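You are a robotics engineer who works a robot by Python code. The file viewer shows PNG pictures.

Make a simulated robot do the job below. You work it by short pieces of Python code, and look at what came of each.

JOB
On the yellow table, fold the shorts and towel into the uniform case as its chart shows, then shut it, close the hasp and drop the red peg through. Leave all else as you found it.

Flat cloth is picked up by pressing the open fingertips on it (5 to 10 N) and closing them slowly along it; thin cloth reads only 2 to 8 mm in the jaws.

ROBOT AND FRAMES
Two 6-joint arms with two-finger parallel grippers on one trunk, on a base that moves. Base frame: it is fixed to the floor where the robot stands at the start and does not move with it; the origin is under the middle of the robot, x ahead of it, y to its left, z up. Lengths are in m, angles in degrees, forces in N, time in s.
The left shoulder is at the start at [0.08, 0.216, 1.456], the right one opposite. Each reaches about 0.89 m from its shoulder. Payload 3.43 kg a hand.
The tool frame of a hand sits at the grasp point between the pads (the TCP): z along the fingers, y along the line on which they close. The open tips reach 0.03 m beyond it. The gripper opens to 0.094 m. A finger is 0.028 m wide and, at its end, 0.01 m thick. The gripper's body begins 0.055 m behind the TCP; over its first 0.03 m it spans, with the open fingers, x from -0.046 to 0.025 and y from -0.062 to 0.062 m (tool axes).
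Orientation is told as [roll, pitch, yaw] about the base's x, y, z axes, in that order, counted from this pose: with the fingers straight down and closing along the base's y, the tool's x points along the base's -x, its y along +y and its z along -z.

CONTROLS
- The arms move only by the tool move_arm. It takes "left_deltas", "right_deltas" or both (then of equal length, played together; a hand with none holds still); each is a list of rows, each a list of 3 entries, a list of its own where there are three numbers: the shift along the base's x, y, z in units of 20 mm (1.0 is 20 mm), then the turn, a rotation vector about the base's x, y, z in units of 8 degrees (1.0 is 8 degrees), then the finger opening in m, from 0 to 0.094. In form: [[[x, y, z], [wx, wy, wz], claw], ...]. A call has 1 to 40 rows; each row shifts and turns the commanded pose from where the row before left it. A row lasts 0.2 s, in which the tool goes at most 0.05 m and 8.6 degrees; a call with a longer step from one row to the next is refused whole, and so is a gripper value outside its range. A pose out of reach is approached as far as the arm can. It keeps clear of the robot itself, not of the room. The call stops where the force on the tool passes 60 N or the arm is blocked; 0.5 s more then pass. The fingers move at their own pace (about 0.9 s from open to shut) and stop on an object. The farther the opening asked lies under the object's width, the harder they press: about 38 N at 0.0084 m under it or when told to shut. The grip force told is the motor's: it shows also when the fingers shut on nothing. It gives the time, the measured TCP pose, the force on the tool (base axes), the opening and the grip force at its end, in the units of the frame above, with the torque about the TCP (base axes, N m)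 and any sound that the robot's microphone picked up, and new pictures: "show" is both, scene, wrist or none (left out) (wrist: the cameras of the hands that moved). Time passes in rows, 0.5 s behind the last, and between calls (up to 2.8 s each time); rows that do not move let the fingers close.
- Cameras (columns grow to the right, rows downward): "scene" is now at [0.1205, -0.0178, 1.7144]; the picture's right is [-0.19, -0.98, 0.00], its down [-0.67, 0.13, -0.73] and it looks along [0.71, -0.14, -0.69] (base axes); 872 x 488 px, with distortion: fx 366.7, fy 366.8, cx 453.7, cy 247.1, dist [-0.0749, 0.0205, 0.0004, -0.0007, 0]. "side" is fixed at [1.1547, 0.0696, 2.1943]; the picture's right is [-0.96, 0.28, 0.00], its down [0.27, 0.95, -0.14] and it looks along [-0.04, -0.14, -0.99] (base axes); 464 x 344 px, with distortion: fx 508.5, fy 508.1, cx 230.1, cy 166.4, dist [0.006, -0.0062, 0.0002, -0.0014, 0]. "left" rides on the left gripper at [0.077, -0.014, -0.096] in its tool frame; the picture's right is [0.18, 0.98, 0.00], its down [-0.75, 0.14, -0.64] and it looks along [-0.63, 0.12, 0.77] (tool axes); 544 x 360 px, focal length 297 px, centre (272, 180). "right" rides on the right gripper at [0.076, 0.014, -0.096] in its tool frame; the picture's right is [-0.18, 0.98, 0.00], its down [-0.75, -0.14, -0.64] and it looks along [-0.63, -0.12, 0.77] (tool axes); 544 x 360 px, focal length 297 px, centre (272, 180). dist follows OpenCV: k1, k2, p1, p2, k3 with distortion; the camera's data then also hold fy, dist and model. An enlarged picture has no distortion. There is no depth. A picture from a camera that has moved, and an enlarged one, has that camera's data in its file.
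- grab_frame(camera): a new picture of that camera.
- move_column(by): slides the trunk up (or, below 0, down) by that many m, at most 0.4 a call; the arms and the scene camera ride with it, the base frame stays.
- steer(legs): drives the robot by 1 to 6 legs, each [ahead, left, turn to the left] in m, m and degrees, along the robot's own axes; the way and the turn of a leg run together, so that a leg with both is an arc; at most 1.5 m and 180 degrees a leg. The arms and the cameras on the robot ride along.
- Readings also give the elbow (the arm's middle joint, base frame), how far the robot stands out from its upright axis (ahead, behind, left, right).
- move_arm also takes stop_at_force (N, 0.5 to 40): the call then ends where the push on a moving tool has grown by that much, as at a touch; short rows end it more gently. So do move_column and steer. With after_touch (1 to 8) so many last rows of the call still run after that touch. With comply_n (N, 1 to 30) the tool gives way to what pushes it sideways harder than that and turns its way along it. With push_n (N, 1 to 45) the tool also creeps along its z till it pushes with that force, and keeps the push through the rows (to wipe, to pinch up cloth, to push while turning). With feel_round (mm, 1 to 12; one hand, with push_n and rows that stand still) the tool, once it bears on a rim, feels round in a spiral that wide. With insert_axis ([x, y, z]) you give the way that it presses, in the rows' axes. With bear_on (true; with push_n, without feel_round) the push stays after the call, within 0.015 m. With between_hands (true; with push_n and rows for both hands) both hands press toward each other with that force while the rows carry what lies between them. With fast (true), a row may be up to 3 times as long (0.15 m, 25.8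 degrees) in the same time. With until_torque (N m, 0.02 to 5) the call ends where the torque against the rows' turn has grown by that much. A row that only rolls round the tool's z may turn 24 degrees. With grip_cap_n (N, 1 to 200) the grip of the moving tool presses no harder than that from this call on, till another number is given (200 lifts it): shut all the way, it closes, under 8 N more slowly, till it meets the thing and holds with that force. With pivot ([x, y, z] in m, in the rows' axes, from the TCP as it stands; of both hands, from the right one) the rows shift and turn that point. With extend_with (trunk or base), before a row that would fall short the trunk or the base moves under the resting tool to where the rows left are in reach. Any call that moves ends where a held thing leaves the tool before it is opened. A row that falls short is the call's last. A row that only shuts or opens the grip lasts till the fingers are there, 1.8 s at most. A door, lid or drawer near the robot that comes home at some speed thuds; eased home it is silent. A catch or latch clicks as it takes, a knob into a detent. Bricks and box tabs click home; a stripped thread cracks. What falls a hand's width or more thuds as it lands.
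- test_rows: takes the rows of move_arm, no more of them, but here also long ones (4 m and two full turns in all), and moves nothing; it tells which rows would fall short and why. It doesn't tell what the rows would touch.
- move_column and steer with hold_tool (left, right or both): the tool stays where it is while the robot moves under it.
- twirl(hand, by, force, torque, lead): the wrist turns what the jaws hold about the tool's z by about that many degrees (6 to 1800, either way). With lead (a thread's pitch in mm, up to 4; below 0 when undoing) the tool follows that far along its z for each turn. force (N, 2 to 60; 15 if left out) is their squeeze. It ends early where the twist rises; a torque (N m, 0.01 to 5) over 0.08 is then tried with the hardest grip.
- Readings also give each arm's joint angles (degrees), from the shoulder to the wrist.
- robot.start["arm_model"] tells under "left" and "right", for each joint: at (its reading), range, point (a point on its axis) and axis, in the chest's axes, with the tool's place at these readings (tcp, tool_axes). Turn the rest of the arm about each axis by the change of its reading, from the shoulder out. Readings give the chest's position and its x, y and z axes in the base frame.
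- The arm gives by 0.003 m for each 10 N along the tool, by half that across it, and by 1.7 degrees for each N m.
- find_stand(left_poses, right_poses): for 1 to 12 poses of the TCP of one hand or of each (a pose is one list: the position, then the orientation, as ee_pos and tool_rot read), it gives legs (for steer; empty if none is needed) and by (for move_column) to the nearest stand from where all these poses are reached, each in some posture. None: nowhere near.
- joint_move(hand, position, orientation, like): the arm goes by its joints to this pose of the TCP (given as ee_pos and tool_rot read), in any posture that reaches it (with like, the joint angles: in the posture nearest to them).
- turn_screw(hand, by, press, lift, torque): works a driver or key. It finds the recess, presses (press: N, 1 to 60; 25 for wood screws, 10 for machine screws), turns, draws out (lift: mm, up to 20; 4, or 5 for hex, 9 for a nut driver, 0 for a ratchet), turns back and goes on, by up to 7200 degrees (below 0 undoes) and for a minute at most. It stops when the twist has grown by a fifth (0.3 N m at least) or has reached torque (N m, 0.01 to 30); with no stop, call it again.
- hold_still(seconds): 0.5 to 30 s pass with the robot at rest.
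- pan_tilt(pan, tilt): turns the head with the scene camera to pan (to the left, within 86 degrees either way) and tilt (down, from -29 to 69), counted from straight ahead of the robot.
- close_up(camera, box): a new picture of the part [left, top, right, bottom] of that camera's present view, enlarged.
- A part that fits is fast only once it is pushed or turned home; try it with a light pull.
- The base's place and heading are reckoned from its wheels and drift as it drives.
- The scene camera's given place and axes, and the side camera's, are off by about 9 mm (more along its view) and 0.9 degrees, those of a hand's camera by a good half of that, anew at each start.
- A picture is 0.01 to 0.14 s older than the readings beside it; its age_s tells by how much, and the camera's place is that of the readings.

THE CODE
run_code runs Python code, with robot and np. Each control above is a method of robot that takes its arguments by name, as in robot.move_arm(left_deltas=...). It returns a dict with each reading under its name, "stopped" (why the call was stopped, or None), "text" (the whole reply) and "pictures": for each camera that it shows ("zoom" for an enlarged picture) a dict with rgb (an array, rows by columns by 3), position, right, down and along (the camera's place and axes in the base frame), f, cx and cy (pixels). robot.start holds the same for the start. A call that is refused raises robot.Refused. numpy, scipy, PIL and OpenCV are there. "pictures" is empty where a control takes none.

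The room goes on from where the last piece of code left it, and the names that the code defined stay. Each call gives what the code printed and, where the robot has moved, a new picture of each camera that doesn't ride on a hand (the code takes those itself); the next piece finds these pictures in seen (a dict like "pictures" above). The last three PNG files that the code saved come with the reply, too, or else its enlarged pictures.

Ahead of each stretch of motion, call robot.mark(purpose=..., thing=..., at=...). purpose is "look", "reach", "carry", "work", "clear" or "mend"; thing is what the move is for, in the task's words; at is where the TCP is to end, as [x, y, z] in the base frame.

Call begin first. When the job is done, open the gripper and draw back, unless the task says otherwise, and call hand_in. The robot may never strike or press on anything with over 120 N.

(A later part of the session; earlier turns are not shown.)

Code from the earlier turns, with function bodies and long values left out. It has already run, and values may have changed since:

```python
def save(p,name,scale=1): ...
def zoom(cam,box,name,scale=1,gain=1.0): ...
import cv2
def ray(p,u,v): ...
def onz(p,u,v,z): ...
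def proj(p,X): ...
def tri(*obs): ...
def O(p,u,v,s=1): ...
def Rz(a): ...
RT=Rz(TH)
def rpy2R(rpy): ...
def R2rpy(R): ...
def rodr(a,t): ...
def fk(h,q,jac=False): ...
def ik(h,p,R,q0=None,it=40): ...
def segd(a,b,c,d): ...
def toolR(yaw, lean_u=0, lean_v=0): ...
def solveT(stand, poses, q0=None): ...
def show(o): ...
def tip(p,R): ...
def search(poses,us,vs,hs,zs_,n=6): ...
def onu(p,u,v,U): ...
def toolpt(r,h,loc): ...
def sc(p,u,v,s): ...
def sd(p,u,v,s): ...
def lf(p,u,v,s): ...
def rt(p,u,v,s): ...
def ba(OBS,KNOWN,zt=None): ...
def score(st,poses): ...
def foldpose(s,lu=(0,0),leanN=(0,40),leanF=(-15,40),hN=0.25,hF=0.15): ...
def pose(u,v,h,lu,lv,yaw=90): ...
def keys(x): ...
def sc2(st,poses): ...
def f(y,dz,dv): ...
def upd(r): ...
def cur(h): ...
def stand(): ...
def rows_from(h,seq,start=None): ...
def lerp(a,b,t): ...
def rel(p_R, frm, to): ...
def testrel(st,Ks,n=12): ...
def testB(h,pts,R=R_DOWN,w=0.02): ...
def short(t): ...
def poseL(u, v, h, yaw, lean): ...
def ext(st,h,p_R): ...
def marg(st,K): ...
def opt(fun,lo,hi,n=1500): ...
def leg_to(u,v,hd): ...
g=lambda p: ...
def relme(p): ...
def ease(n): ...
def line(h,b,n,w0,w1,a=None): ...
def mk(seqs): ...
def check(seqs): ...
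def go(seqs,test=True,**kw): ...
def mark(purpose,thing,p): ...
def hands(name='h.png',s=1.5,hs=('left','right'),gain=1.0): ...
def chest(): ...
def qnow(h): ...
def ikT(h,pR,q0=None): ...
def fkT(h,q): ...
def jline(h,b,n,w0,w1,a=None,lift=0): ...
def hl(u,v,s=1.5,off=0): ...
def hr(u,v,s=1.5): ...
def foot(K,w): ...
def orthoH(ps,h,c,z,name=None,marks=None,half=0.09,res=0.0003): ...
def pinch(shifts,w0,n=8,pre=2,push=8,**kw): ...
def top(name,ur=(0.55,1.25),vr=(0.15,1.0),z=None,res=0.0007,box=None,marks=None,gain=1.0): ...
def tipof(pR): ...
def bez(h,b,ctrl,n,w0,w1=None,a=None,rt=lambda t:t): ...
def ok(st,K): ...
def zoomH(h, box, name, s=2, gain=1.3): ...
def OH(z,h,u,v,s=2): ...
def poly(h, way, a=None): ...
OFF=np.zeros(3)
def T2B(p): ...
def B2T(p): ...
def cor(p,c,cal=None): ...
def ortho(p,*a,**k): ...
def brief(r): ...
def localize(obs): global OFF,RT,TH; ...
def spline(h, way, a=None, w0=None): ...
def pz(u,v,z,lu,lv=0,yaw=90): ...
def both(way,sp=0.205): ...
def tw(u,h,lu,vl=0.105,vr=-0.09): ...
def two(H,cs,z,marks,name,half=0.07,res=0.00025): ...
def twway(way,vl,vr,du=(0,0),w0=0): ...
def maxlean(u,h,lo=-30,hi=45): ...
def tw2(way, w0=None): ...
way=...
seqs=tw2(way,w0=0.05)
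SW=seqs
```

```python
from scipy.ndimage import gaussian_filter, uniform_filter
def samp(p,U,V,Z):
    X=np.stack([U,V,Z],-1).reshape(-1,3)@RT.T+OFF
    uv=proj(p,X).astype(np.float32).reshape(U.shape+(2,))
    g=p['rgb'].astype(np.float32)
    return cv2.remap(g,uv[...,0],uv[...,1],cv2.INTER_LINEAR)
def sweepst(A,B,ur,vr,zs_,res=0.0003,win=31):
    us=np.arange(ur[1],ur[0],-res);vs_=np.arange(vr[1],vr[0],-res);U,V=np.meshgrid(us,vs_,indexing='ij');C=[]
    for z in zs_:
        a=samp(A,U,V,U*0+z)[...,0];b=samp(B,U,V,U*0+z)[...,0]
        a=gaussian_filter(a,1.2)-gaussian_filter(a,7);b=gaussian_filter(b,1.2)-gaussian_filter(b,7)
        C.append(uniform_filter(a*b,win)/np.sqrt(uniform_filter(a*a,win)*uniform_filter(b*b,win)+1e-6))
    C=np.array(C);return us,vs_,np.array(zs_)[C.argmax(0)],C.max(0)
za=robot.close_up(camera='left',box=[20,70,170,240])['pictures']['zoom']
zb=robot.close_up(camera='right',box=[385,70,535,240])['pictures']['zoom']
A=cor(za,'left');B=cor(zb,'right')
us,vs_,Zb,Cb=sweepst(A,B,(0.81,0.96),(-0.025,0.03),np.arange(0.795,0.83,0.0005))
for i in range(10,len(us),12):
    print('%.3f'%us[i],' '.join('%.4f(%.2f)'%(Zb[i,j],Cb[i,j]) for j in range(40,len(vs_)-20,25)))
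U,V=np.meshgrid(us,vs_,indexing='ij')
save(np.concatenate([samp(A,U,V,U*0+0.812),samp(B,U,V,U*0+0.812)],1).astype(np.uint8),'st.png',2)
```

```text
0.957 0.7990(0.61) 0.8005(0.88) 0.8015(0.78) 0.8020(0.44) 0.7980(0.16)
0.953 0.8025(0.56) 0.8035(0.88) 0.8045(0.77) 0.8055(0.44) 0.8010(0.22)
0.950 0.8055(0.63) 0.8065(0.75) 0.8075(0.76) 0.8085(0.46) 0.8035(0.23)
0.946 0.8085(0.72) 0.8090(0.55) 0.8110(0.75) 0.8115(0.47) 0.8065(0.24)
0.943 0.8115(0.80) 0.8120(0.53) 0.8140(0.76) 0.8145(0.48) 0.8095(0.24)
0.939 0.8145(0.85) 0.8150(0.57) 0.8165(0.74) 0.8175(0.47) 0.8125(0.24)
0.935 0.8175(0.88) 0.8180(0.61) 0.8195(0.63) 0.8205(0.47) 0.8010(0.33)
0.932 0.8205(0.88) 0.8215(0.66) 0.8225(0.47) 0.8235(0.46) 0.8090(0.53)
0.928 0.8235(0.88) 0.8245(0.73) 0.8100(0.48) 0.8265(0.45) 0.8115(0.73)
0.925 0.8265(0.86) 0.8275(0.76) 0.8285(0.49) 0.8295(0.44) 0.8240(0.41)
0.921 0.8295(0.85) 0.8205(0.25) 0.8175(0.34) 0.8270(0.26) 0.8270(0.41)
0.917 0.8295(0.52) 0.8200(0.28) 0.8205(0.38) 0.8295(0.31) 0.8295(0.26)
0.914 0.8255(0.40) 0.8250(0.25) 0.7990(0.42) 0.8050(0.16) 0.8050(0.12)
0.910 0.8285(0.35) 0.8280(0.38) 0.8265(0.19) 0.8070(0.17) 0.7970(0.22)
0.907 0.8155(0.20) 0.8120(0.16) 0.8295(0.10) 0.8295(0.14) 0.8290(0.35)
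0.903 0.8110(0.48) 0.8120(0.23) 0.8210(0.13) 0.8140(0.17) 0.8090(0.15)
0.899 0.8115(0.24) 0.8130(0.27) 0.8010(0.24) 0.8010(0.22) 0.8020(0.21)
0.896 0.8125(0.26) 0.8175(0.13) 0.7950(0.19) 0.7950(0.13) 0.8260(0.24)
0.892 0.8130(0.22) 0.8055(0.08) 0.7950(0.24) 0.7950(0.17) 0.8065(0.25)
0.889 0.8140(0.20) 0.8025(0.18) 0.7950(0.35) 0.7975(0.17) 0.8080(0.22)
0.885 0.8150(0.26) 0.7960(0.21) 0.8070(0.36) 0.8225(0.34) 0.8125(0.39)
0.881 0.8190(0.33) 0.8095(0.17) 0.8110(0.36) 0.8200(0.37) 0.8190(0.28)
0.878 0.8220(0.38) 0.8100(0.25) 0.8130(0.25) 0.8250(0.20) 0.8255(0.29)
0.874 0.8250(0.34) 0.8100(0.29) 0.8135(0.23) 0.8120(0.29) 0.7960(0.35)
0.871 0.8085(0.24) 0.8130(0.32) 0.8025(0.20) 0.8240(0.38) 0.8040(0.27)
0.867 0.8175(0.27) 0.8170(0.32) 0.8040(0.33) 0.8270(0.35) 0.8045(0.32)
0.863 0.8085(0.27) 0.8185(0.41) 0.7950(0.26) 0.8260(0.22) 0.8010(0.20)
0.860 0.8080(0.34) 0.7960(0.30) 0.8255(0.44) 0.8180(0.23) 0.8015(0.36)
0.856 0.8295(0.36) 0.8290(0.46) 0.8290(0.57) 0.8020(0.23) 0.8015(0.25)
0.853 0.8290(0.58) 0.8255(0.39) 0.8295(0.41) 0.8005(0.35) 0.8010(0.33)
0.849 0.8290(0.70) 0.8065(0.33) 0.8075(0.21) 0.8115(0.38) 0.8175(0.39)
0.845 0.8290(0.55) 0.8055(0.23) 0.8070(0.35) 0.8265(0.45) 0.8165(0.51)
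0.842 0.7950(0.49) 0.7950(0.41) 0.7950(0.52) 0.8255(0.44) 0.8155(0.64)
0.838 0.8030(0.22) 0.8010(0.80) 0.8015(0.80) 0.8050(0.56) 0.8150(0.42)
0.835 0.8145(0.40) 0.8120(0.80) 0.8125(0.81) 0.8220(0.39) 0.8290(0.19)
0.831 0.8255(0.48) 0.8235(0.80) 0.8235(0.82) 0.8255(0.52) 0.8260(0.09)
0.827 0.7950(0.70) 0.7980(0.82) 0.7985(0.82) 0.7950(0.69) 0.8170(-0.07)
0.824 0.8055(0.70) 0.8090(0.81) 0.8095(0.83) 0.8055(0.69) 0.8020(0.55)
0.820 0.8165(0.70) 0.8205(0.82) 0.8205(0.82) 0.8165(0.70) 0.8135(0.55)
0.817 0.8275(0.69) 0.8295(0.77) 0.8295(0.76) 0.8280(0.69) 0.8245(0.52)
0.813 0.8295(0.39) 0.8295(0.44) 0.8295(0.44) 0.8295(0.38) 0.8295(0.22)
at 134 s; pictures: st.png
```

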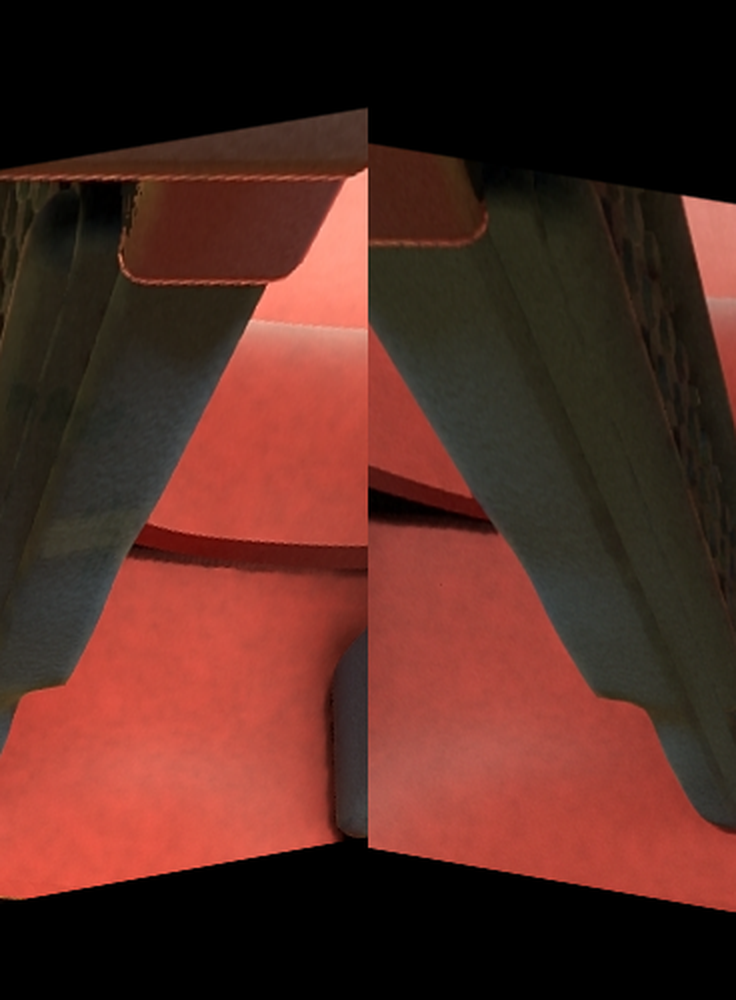

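```python
zd=robot.close_up(camera='side',box=[310,235,420,344])['pictures']['zoom']
Sd=cor(zd,'side')
H={h:robot.grab_frame(camera=h)['pictures'][h] for h in ('left','right')}
def orth(p,z,ur,vr,res,gain=1.3,grid=0.01):
    us=np.arange(ur[1],ur[0],-res);vs_=np.arange(vr[1],vr[0],-res);U,V=np.meshgrid(us,vs_,indexing='ij')
    im=(255*(samp(p,U,V,U*0+z)/255.)**(1/gain)).astype(np.uint8).copy()
    ov=im.copy()
    for u in np.arange(np.ceil(ur[0]/grid)*grid,ur[1],grid):
        y=int(round((ur[1]-u)/res));cv2.line(ov,(0,y),(im.shape[1],y),(0,255,255),1)
    for v in np.arange(np.ceil(vr[0]/0.05)*0.05,vr[1],0.05):
        x=int(round((vr[1]-v)/res));cv2.line(ov,(x,0),(x,im.shape[0]),(0,255,255),1)
    im=cv2.addWeighted(im,0.8,ov,0.2,0)
    for u in np.arange(np.ceil(ur[0]/0.02)*0.02,ur[1],0.02):
        y=int(round((ur[1]-u)/res));cv2.putText(im,'%.2f'%u,(2,y-2),0,0.4,(0,255,255),1)
    for v in np.arange(np.ceil(vr[0]/0.05)*0.05,vr[1],0.05):
        x=int(round((vr[1]-v)/res));cv2.putText(im,'%.2f'%v,(x+2,12),0,0.4,(0,255,255),1)
    return im
ur=(0.81,0.94);vr=(-0.15,0.16);res=0.00025
ims=[orth(Sd,0.812,ur,vr,res,1.6)]
a=orth(cor(H['left'],'left'),0.812,ur,vr,res,1.6);b=orth(cor(H['right'],'right'),0.812,ur,vr,res,1.6)
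k=int((vr[1]+0.01)/res);ims.append(np.concatenate([a[:,:k],b[:,k:]],1))
save(np.concatenate(ims,0),'o.png')
me=stand()
for u,h in [(0.80,0.014),(0.82,0.014),(0.86,0.014),(0.9,0.014),(0.94,0.014),(1.03,0.005),(1.06,0.005),(1.085,0.005)]: print(u,h,maxlean(u,h,-45,45))
```

```text
0.8 0.014 (-45, 15)
0.82 0.014 (-45, 41)
0.86 0.014 (-45, 33)
0.9 0.014 (-45, 24)
0.94 0.014 (-45, 16)
1.03 0.005 (-45, -6)
1.06 0.005 (-45, -15)
1.085 0.005 (-45, -23)
at 134 s; pictures: o.png
```

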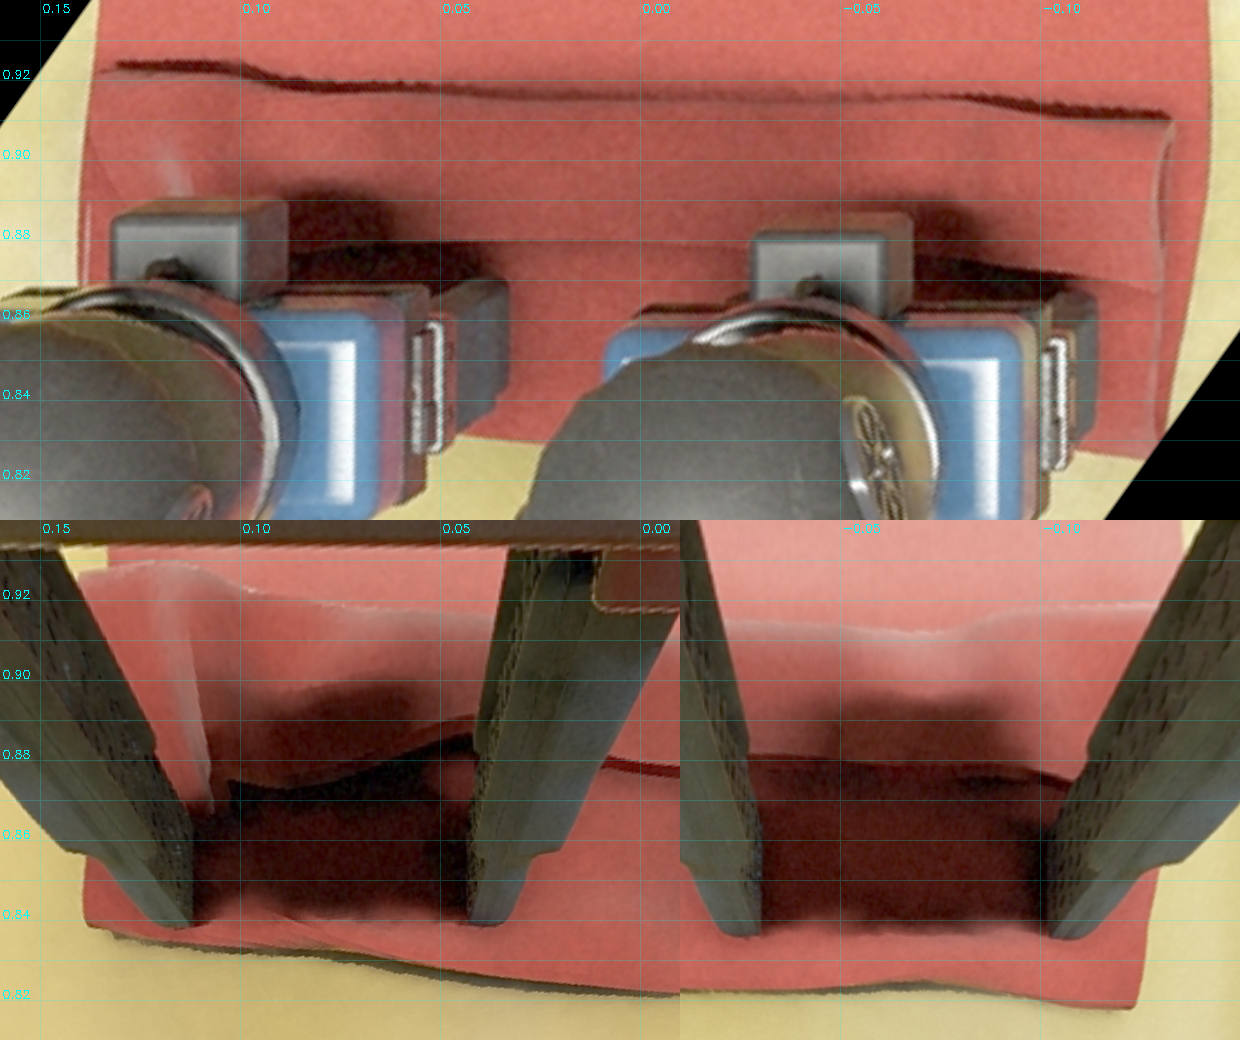

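```python
def lead(u,z,l,sgn=1):
    # tip centre for the leading (sgn=+1 far, -1 near) edge of the tip at (u,z)
    a=np.radians(l);return u-sgn*0.014*np.cos(a),z+sgn*0.014*np.sin(a)
def tw3(way,w0=None,dur=-0.003):
    # way: (u,z,lean,vl,vr,n,wl,wr)
    return {'left':spline('left',[(pz(u,vl,z,l,0,0),n,wl) for u,z,l,vl,vr,n,wl,wr in way],w0=w0[0]),'right':spline('right',[(pz(u+dur,vr,z,l,0,0),n,wr) for u,z,l,vl,vr,n,wl,wr in way],w0=w0[1])}
way=[(0.845,0.8091,2,0.0777,-0.070,1,0.07,0.07),(0.812,0.8091,2,0.0777,-0.070,4,0.07,0.07),(0.809,0.8125,4,0.0777,-0.070,2,0.07,0.07),
     lead(0.824,0.8135,14)+(14,0.073,-0.062,3,0.054,0.07),lead(0.84,0.8122,14)+(14,0.073,-0.062,3,0.054,0.07),lead(0.868,0.8115,14)+(14,0.076,-0.065,4,0.06,0.07)]
seqs=tw3(way,w0=(0.07,0.07))
for s in seqs['left']: print(np.round(tipof(s[:2]),4),round(s[2],3))
mark('mend','towel: slide it back and push the turned-back edge flat',[0.86,0.076,0.845])
r=go(seqs)
H=hands('h.png',gain=1.3)
zs=zoom('scene',[350,190,510,280],'zs.png',scale=1.4)
zd=zoom('side',[280,215,440,344],'zd.png',scale=2)
```

```text
[0.845  0.0777 0.8091] 0.07
[0.8358 0.0777 0.8091] 0.07
[0.8257 0.0777 0.8091] 0.07
[0.817  0.0777 0.8091] 0.07
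[0.812  0.0777 0.8091] 0.07
[0.8099 0.0777 0.8104] 0.07
[0.809  0.0777 0.8125] 0.07
[0.8092 0.0765 0.8143] 0.065
[0.8097 0.0742 0.8161] 0.059
[0.8104 0.073  0.8169] 0.054
[0.8136 0.073  0.8166] 0.054
[0.8198 0.073  0.816 ] 0.054
[0.8264 0.073  0.8156] 0.054
[0.8327 0.0732 0.8153] 0.056
[0.8394 0.0739 0.8151] 0.057
[0.8467 0.0749 0.815 ] 0.058
[0.8544 0.076  0.8149] 0.06
t=138.0 stop=None stand=[0.353 0.008 0.574 1.371]
 left tip=[0.8547 0.0762 0.8141] z=[-0.25 -0.01 -0.97] F=[-1.8  0.6  1.9] w=0.0604 g=0.0 q=[ -18.   24.   71.    5. -108.   18.]
 right tip=[ 0.851  -0.0649  0.8138] z=[-0.24  0.01 -0.97] F=[-0.6  0.6  1.3] w=0.0703 g=0.1 q=[ -16.   22.   73.    4. -109.   18.]
at 138 s; pictures: scene, side, h.png, zs.png, zd.png
```

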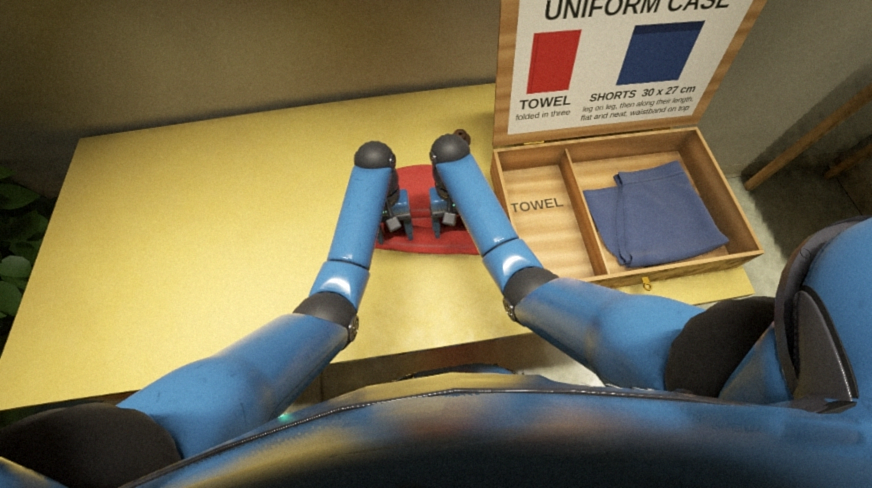

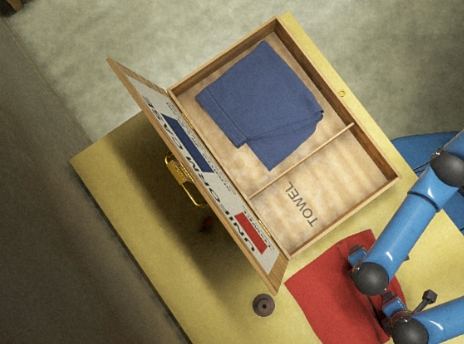

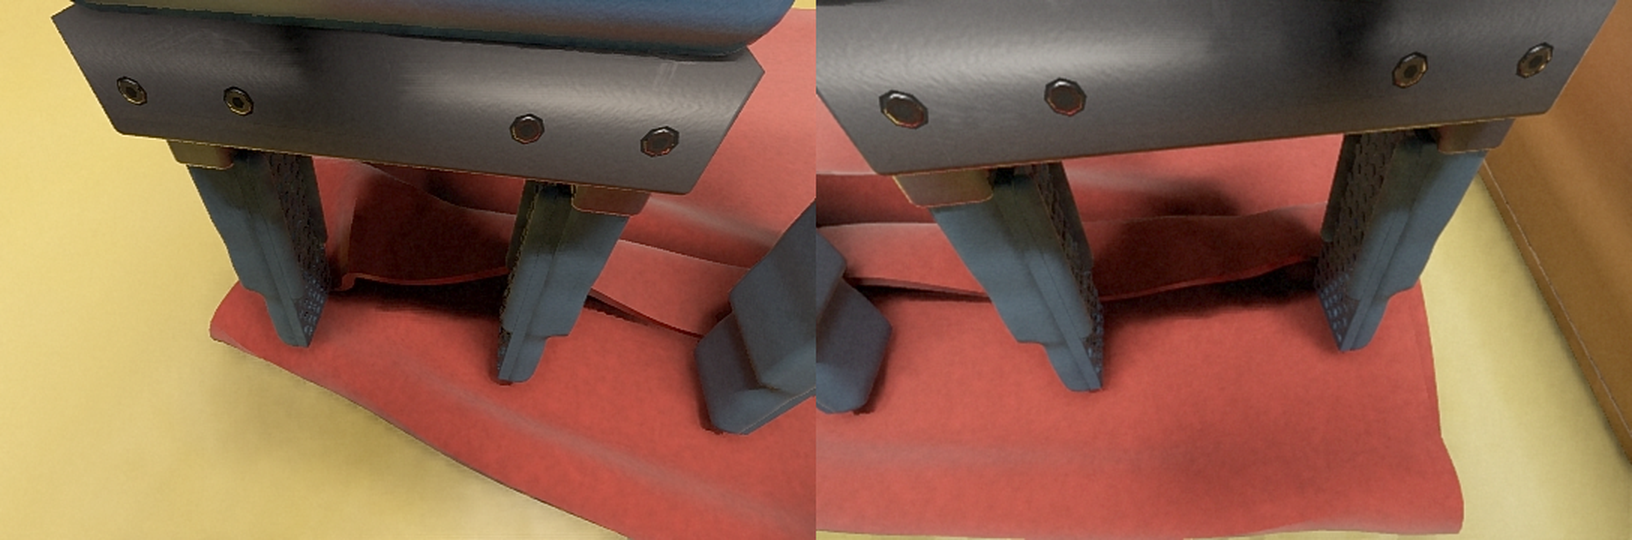

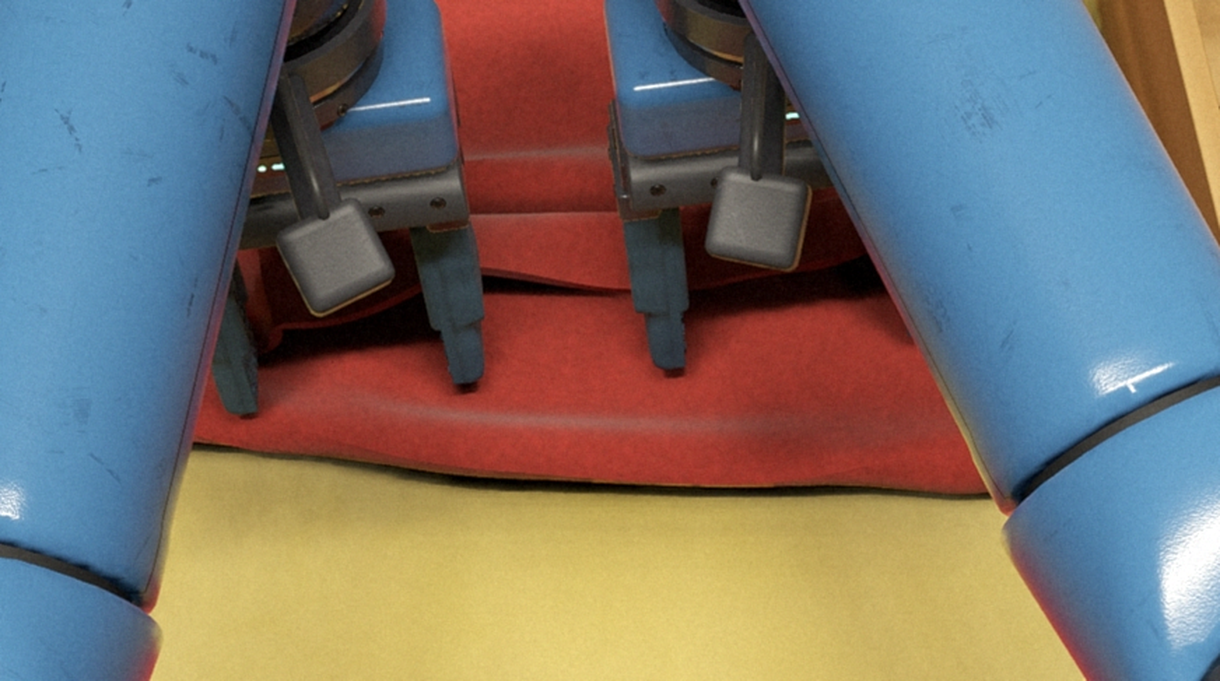

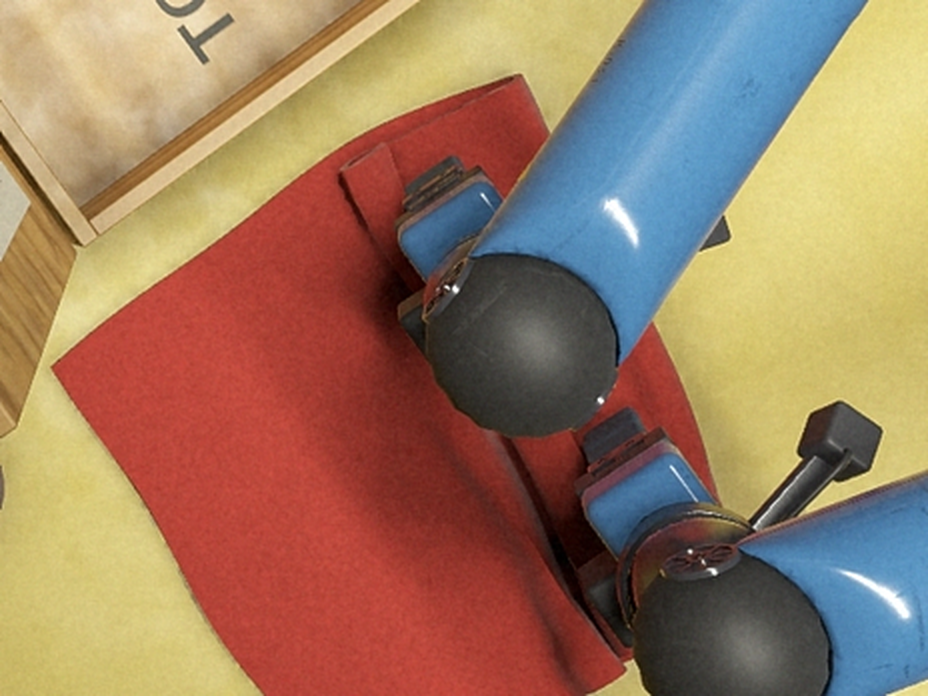

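```python
def sheet(name,z=0.812,ur=(0.77,1.0),vr=(-0.16,0.17),res=0.0004,gain=1.5,split=-0.0,sbox=[280,215,440,344]):
    zd=robot.close_up(camera='side',box=sbox)['pictures']['zoom'];H={h:robot.grab_frame(camera=h)['pictures'][h] for h in ('left','right')}
    a=orth(cor(H['left'],'left'),z,ur,vr,res,gain);b=orth(cor(H['right'],'right'),z,ur,vr,res,gain);k=int((vr[1]-split)/res)
    save(np.concatenate([orth(cor(zd,'side'),z,ur,vr,res,gain),np.concatenate([a[:,:k],b[:,k:]],1)],1),name);return H
H=sheet('o.png',ur=(0.77,1.10))
zl=zoomH('left',[130,90,450,300],'zl.png',s=2,gain=1.7)
zr=zoomH('right',[100,90,420,300],'zr.png',s=2,gain=1.7)
```

```text
at 138 s; pictures: o.png, zl.png, zr.png
```

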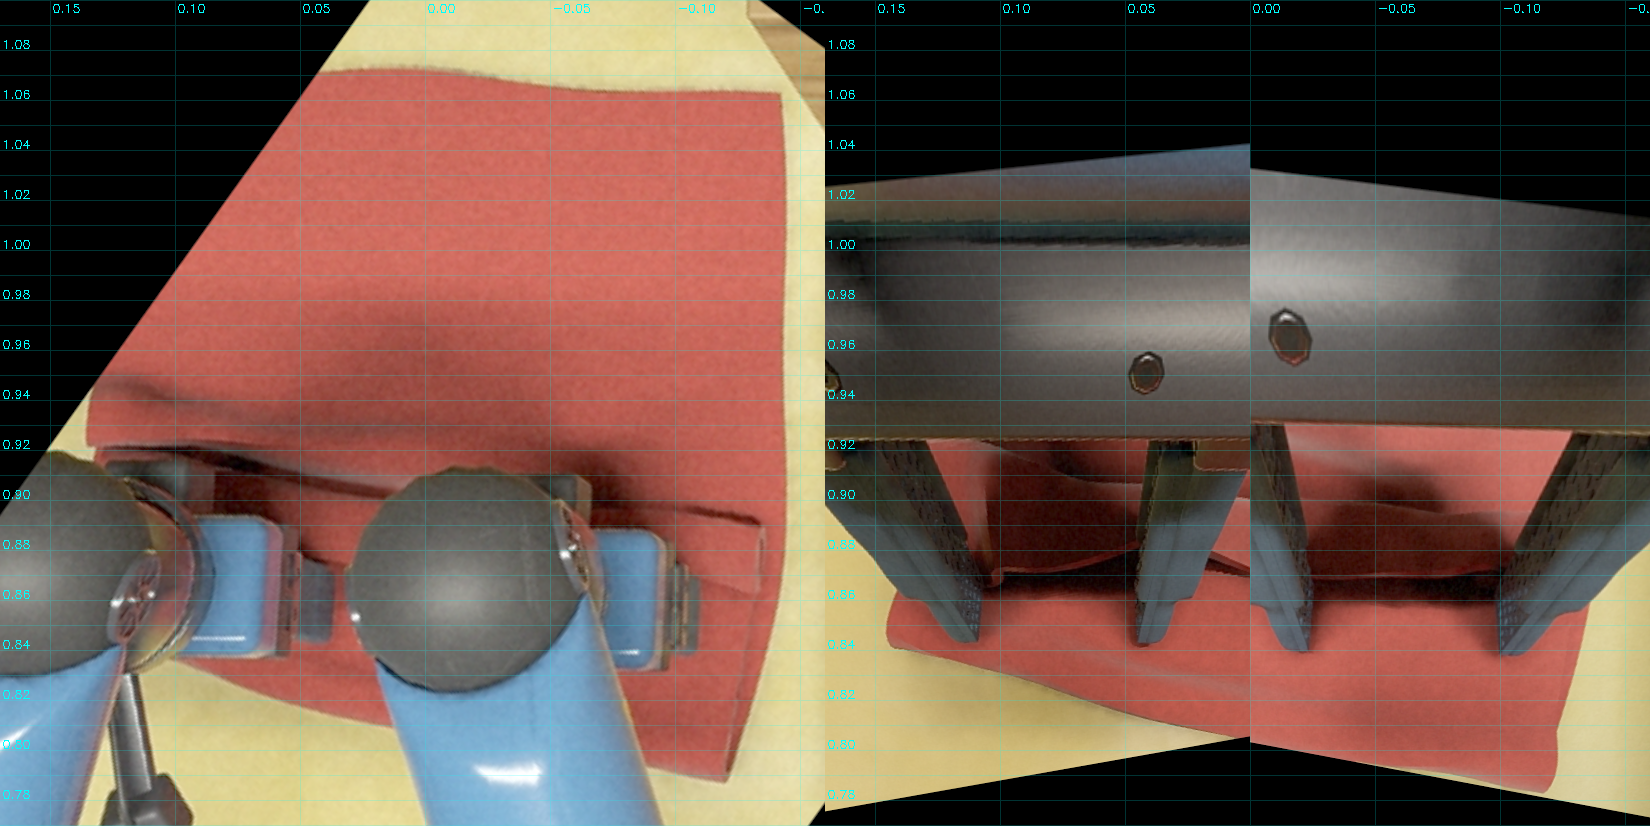

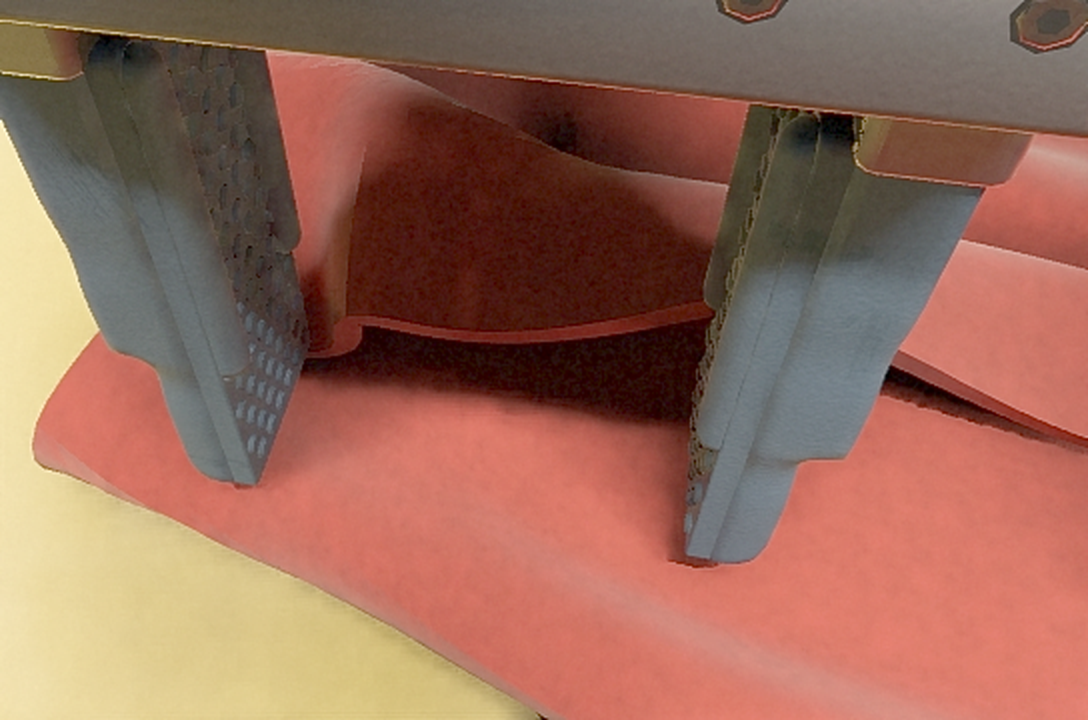

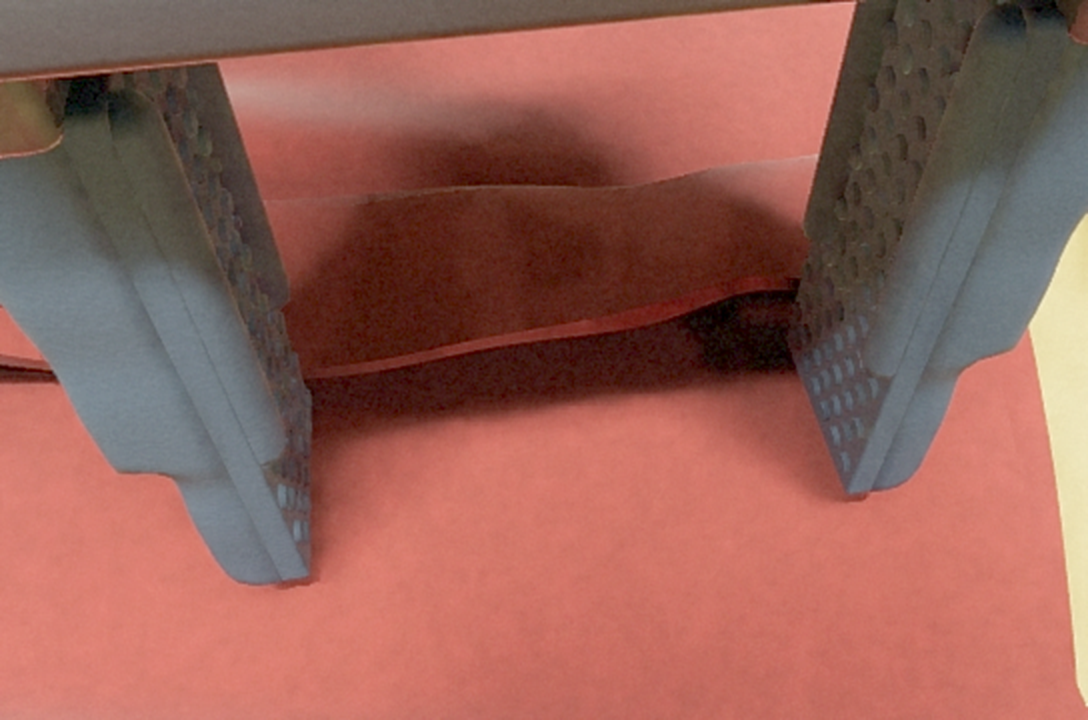

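```python
def lw(h,way,w0,sgn=1):
    # way of the leading edge: (u,z,lean,v,n,w)
    return spline(h,[(pz(lead(u,z,l,sgn)[0],v,lead(u,z,l,sgn)[1],l,0,0),n,w) for u,z,l,v,n,w in way],w0=w0)
seqs={'left':lw('left',[(0.880,0.821,8,0.076,3,0.06),(0.896,0.832,0,0.076,3,0.06)],0.06),
      'right':lw('right',[(0.877,0.819,8,-0.065,3,0.07),(0.892,0.826,0,-0.065,3,0.07)],0.07)}
r=go(seqs)
H=hands('h.png',gain=1.5)
zs=zoom('scene',[350,180,510,270],'zs.png',scale=1.4)
zd=zoom('side',[280,215,440,344],'zd.png',scale=2)
```

```text
t=139.7 stop=None stand=[0.353 0.008 0.574 1.371]
 left tip=[0.8812 0.0753 0.8324] z=[ 0.01  0.   -1.  ] F=[-1.1  1.1  1.1] w=0.0605 g=0.1 q=[ -19.   19.   83.   -0. -101.   19.]
 right tip=[ 0.8776 -0.0647  0.8264] z=[ 0.   -0.01 -1.  ] F=[0.4 0.4 0.9] w=0.0703 g=0.1 q=[ -18.   17.   84.   -0. -101.   18.]
at 140 s; pictures: scene, side, h.png, zs.png, zd.png
```

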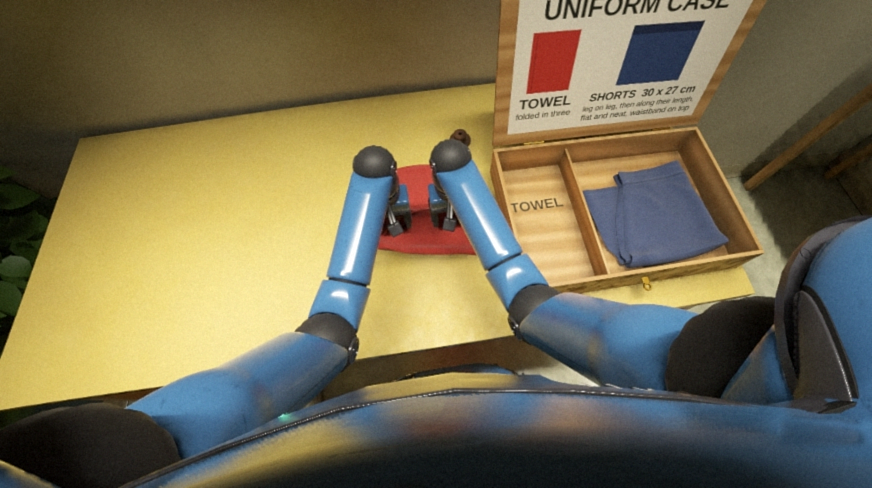

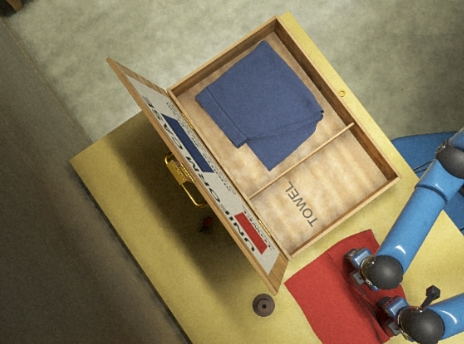

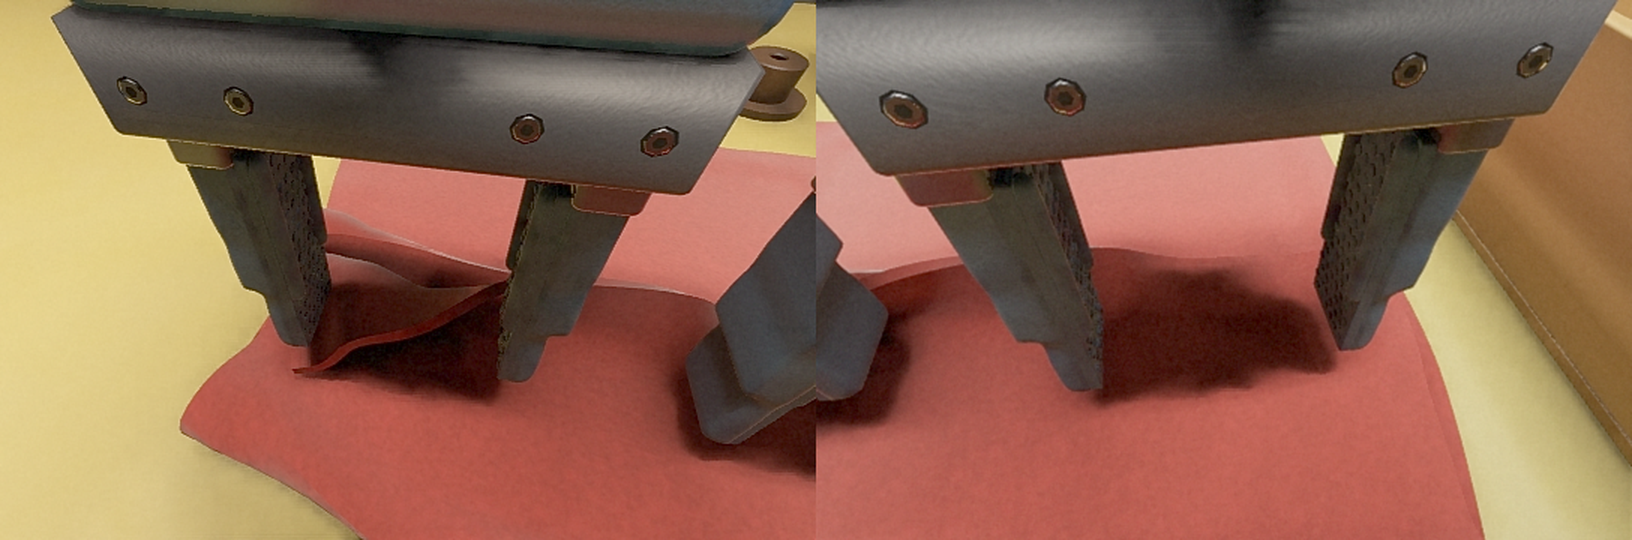

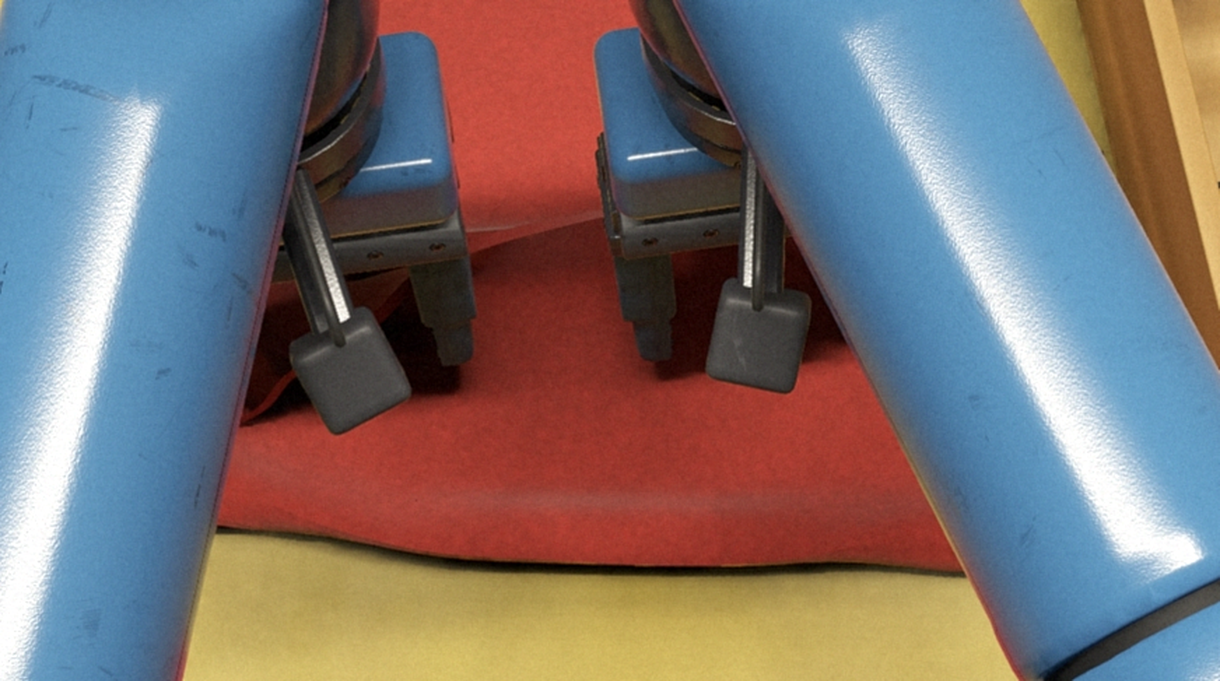

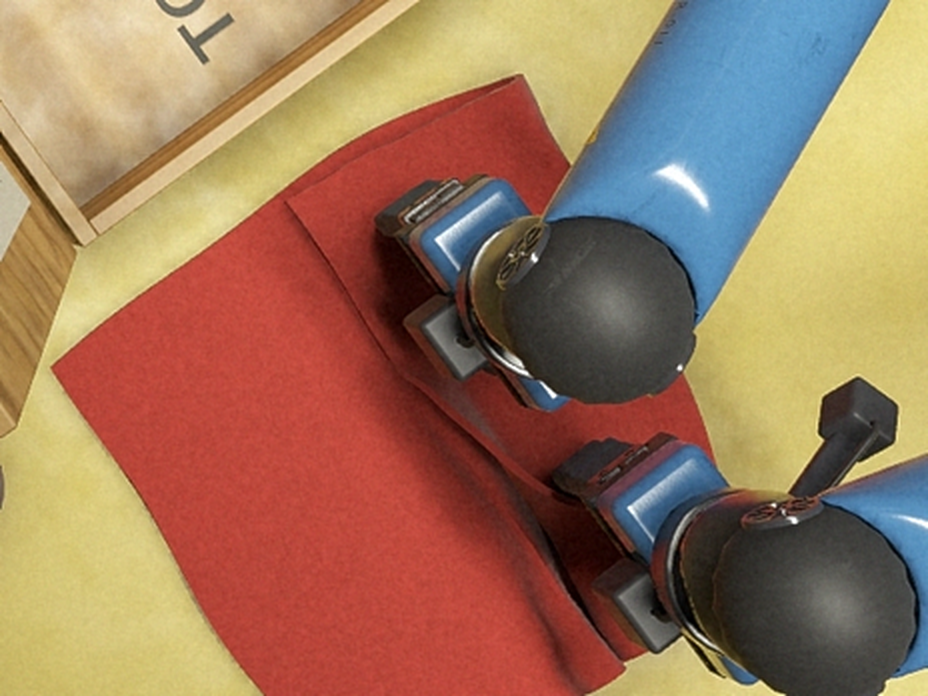

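```python
H=sheet('o.png',ur=(0.77,1.10),z=0.815)
zl=zoomH('left',[110,110,430,330],'zl.png',s=2,gain=1.7)
zr=zoomH('right',[0,110,200,290],'zr.png',s=2,gain=1.7)
```

```text
at 140 s; pictures: o.png, zl.png, zr.png
```

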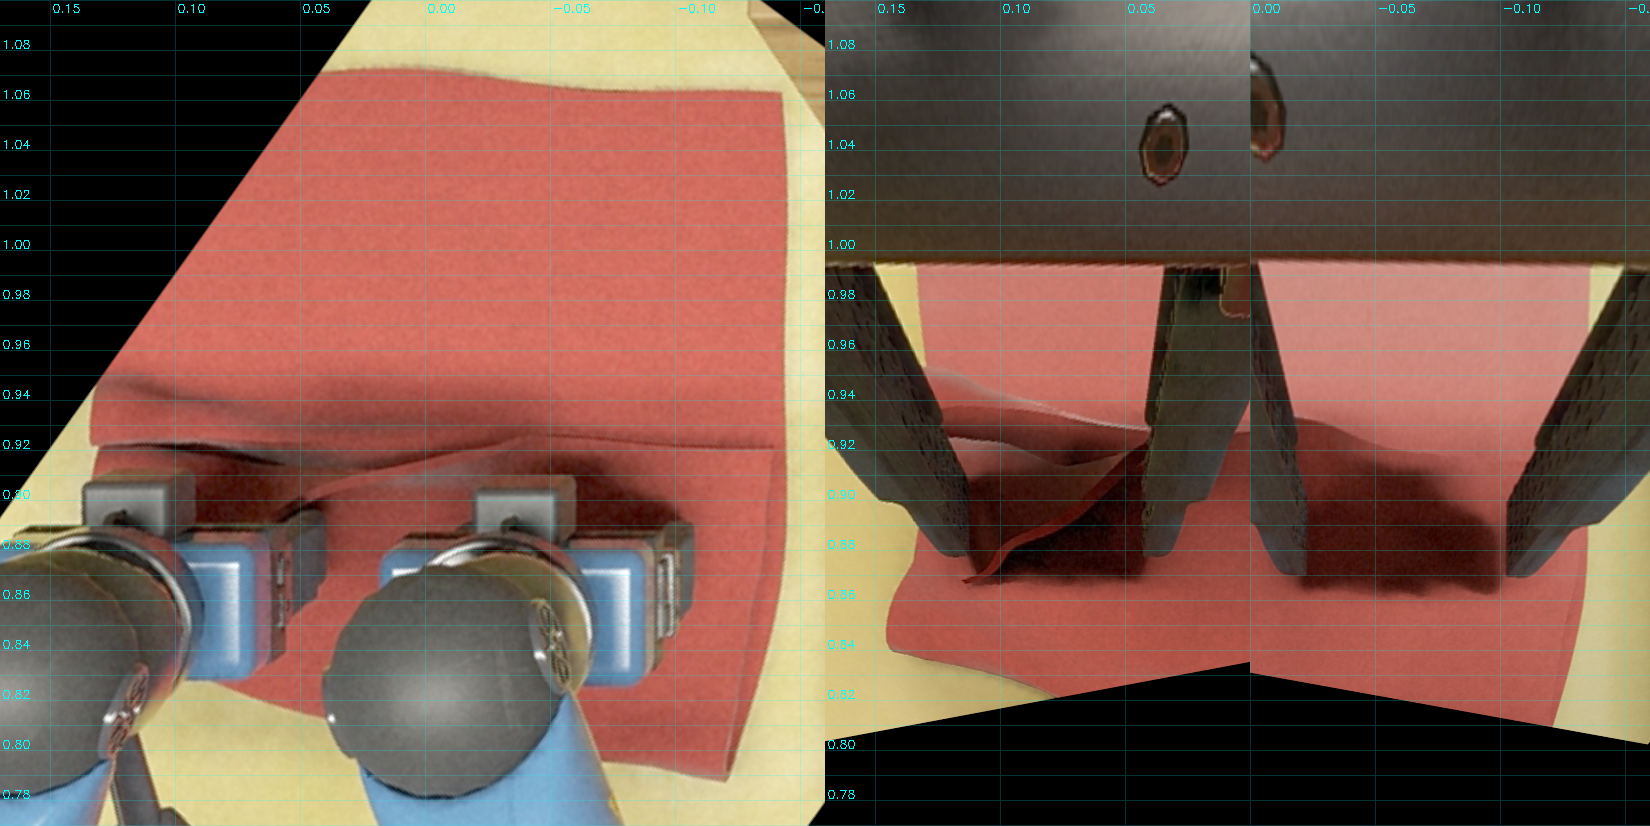

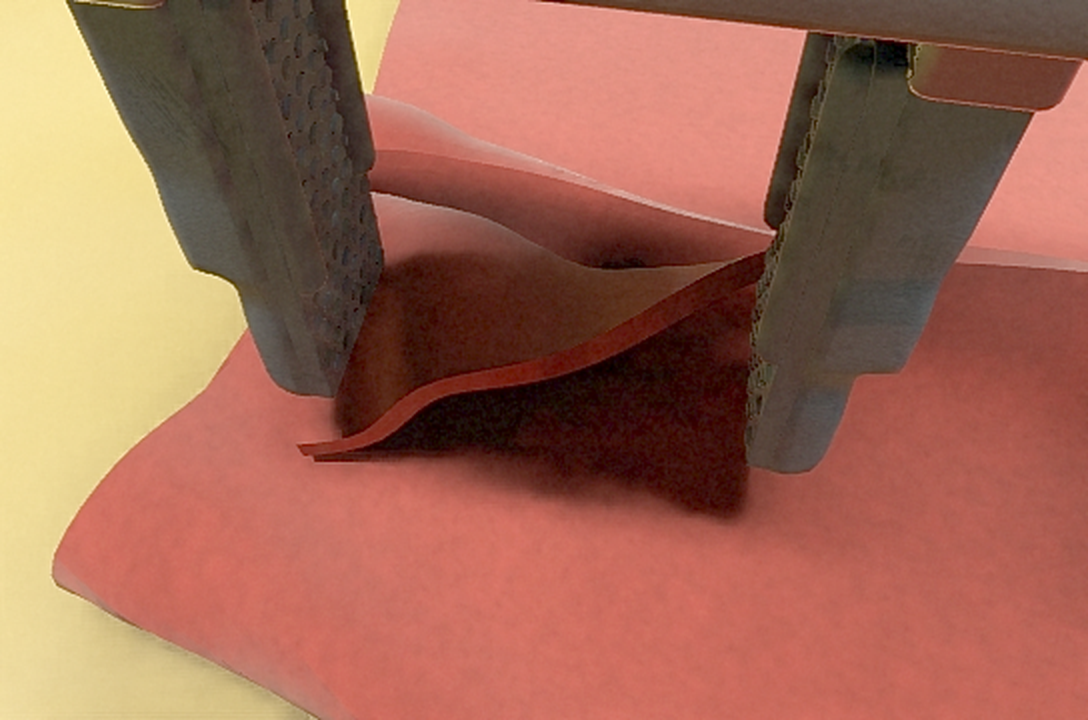

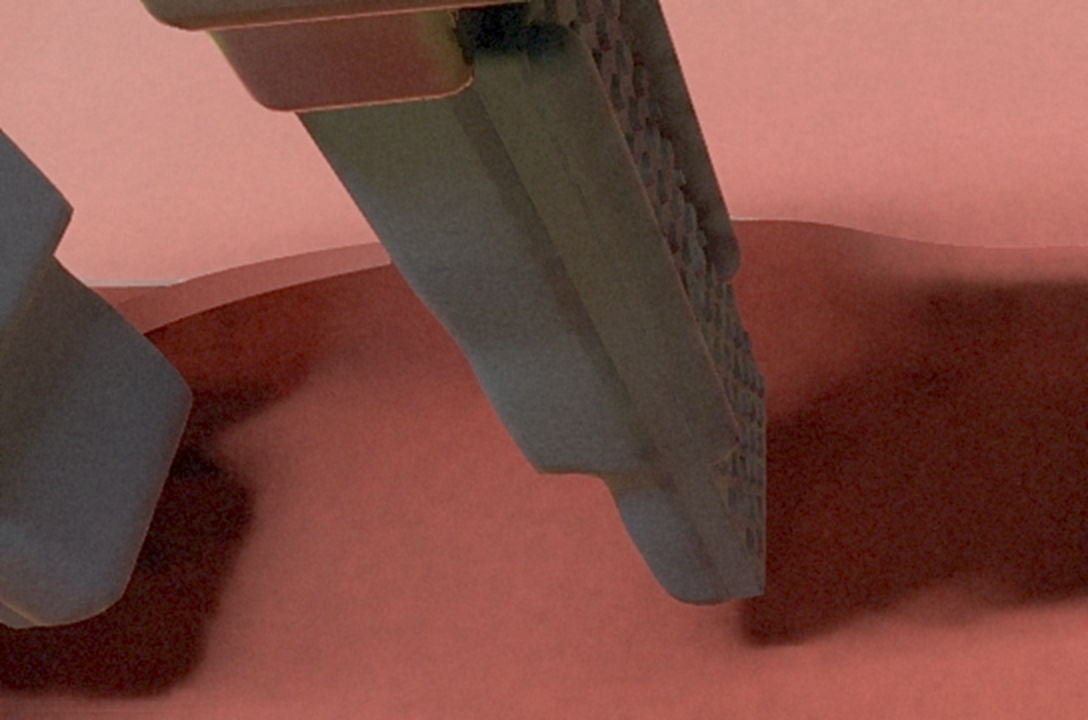

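```python
mark('mend','towel: pull its left side back straight',[0.803,0.079,0.839])
seqs={'left':spline('left',[(pz(0.852,0.083,0.829,0,0,0),3,0.048),(pz(0.8445,0.085,0.817,0,0,0),2,0.045),(pz(0.843,0.085,0.8078,0,0,0),2,0.045),(pz(0.835,0.084,0.8076,0,0,0),2,0.045),(pz(0.801,0.079,0.8076,0,0,0),5,0.045)],w0=0.06)}
r=go(seqs)
H=sheet('o.png',ur=(0.77,1.10),z=0.812)
zl=zoomH('left',[110,70,430,290],'zl.png',s=2,gain=1.7)
zs=zoom('scene',[350,180,510,270],'zs.png',scale=1.4)
```

```text
t=142.8 stop=None stand=[0.353 0.008 0.574 1.371]
 left tip=[0.8017 0.0792 0.8085] z=[ 0. -0. -1.] F=[1.7 1.3 2.1] w=0.0454 g=0.1 q=[ -22.    6.   96.    0. -102.   22.]
 right tip=[ 0.8778 -0.0649  0.8264] z=[-0.   -0.01 -1.  ] F=[0.5 0.3 0.7] w=0.0703 g=0.0 q=[ -18.   18.   84.   -0. -101.   18.]
at 143 s; pictures: scene, side, o.png, zl.png, zs.png
```

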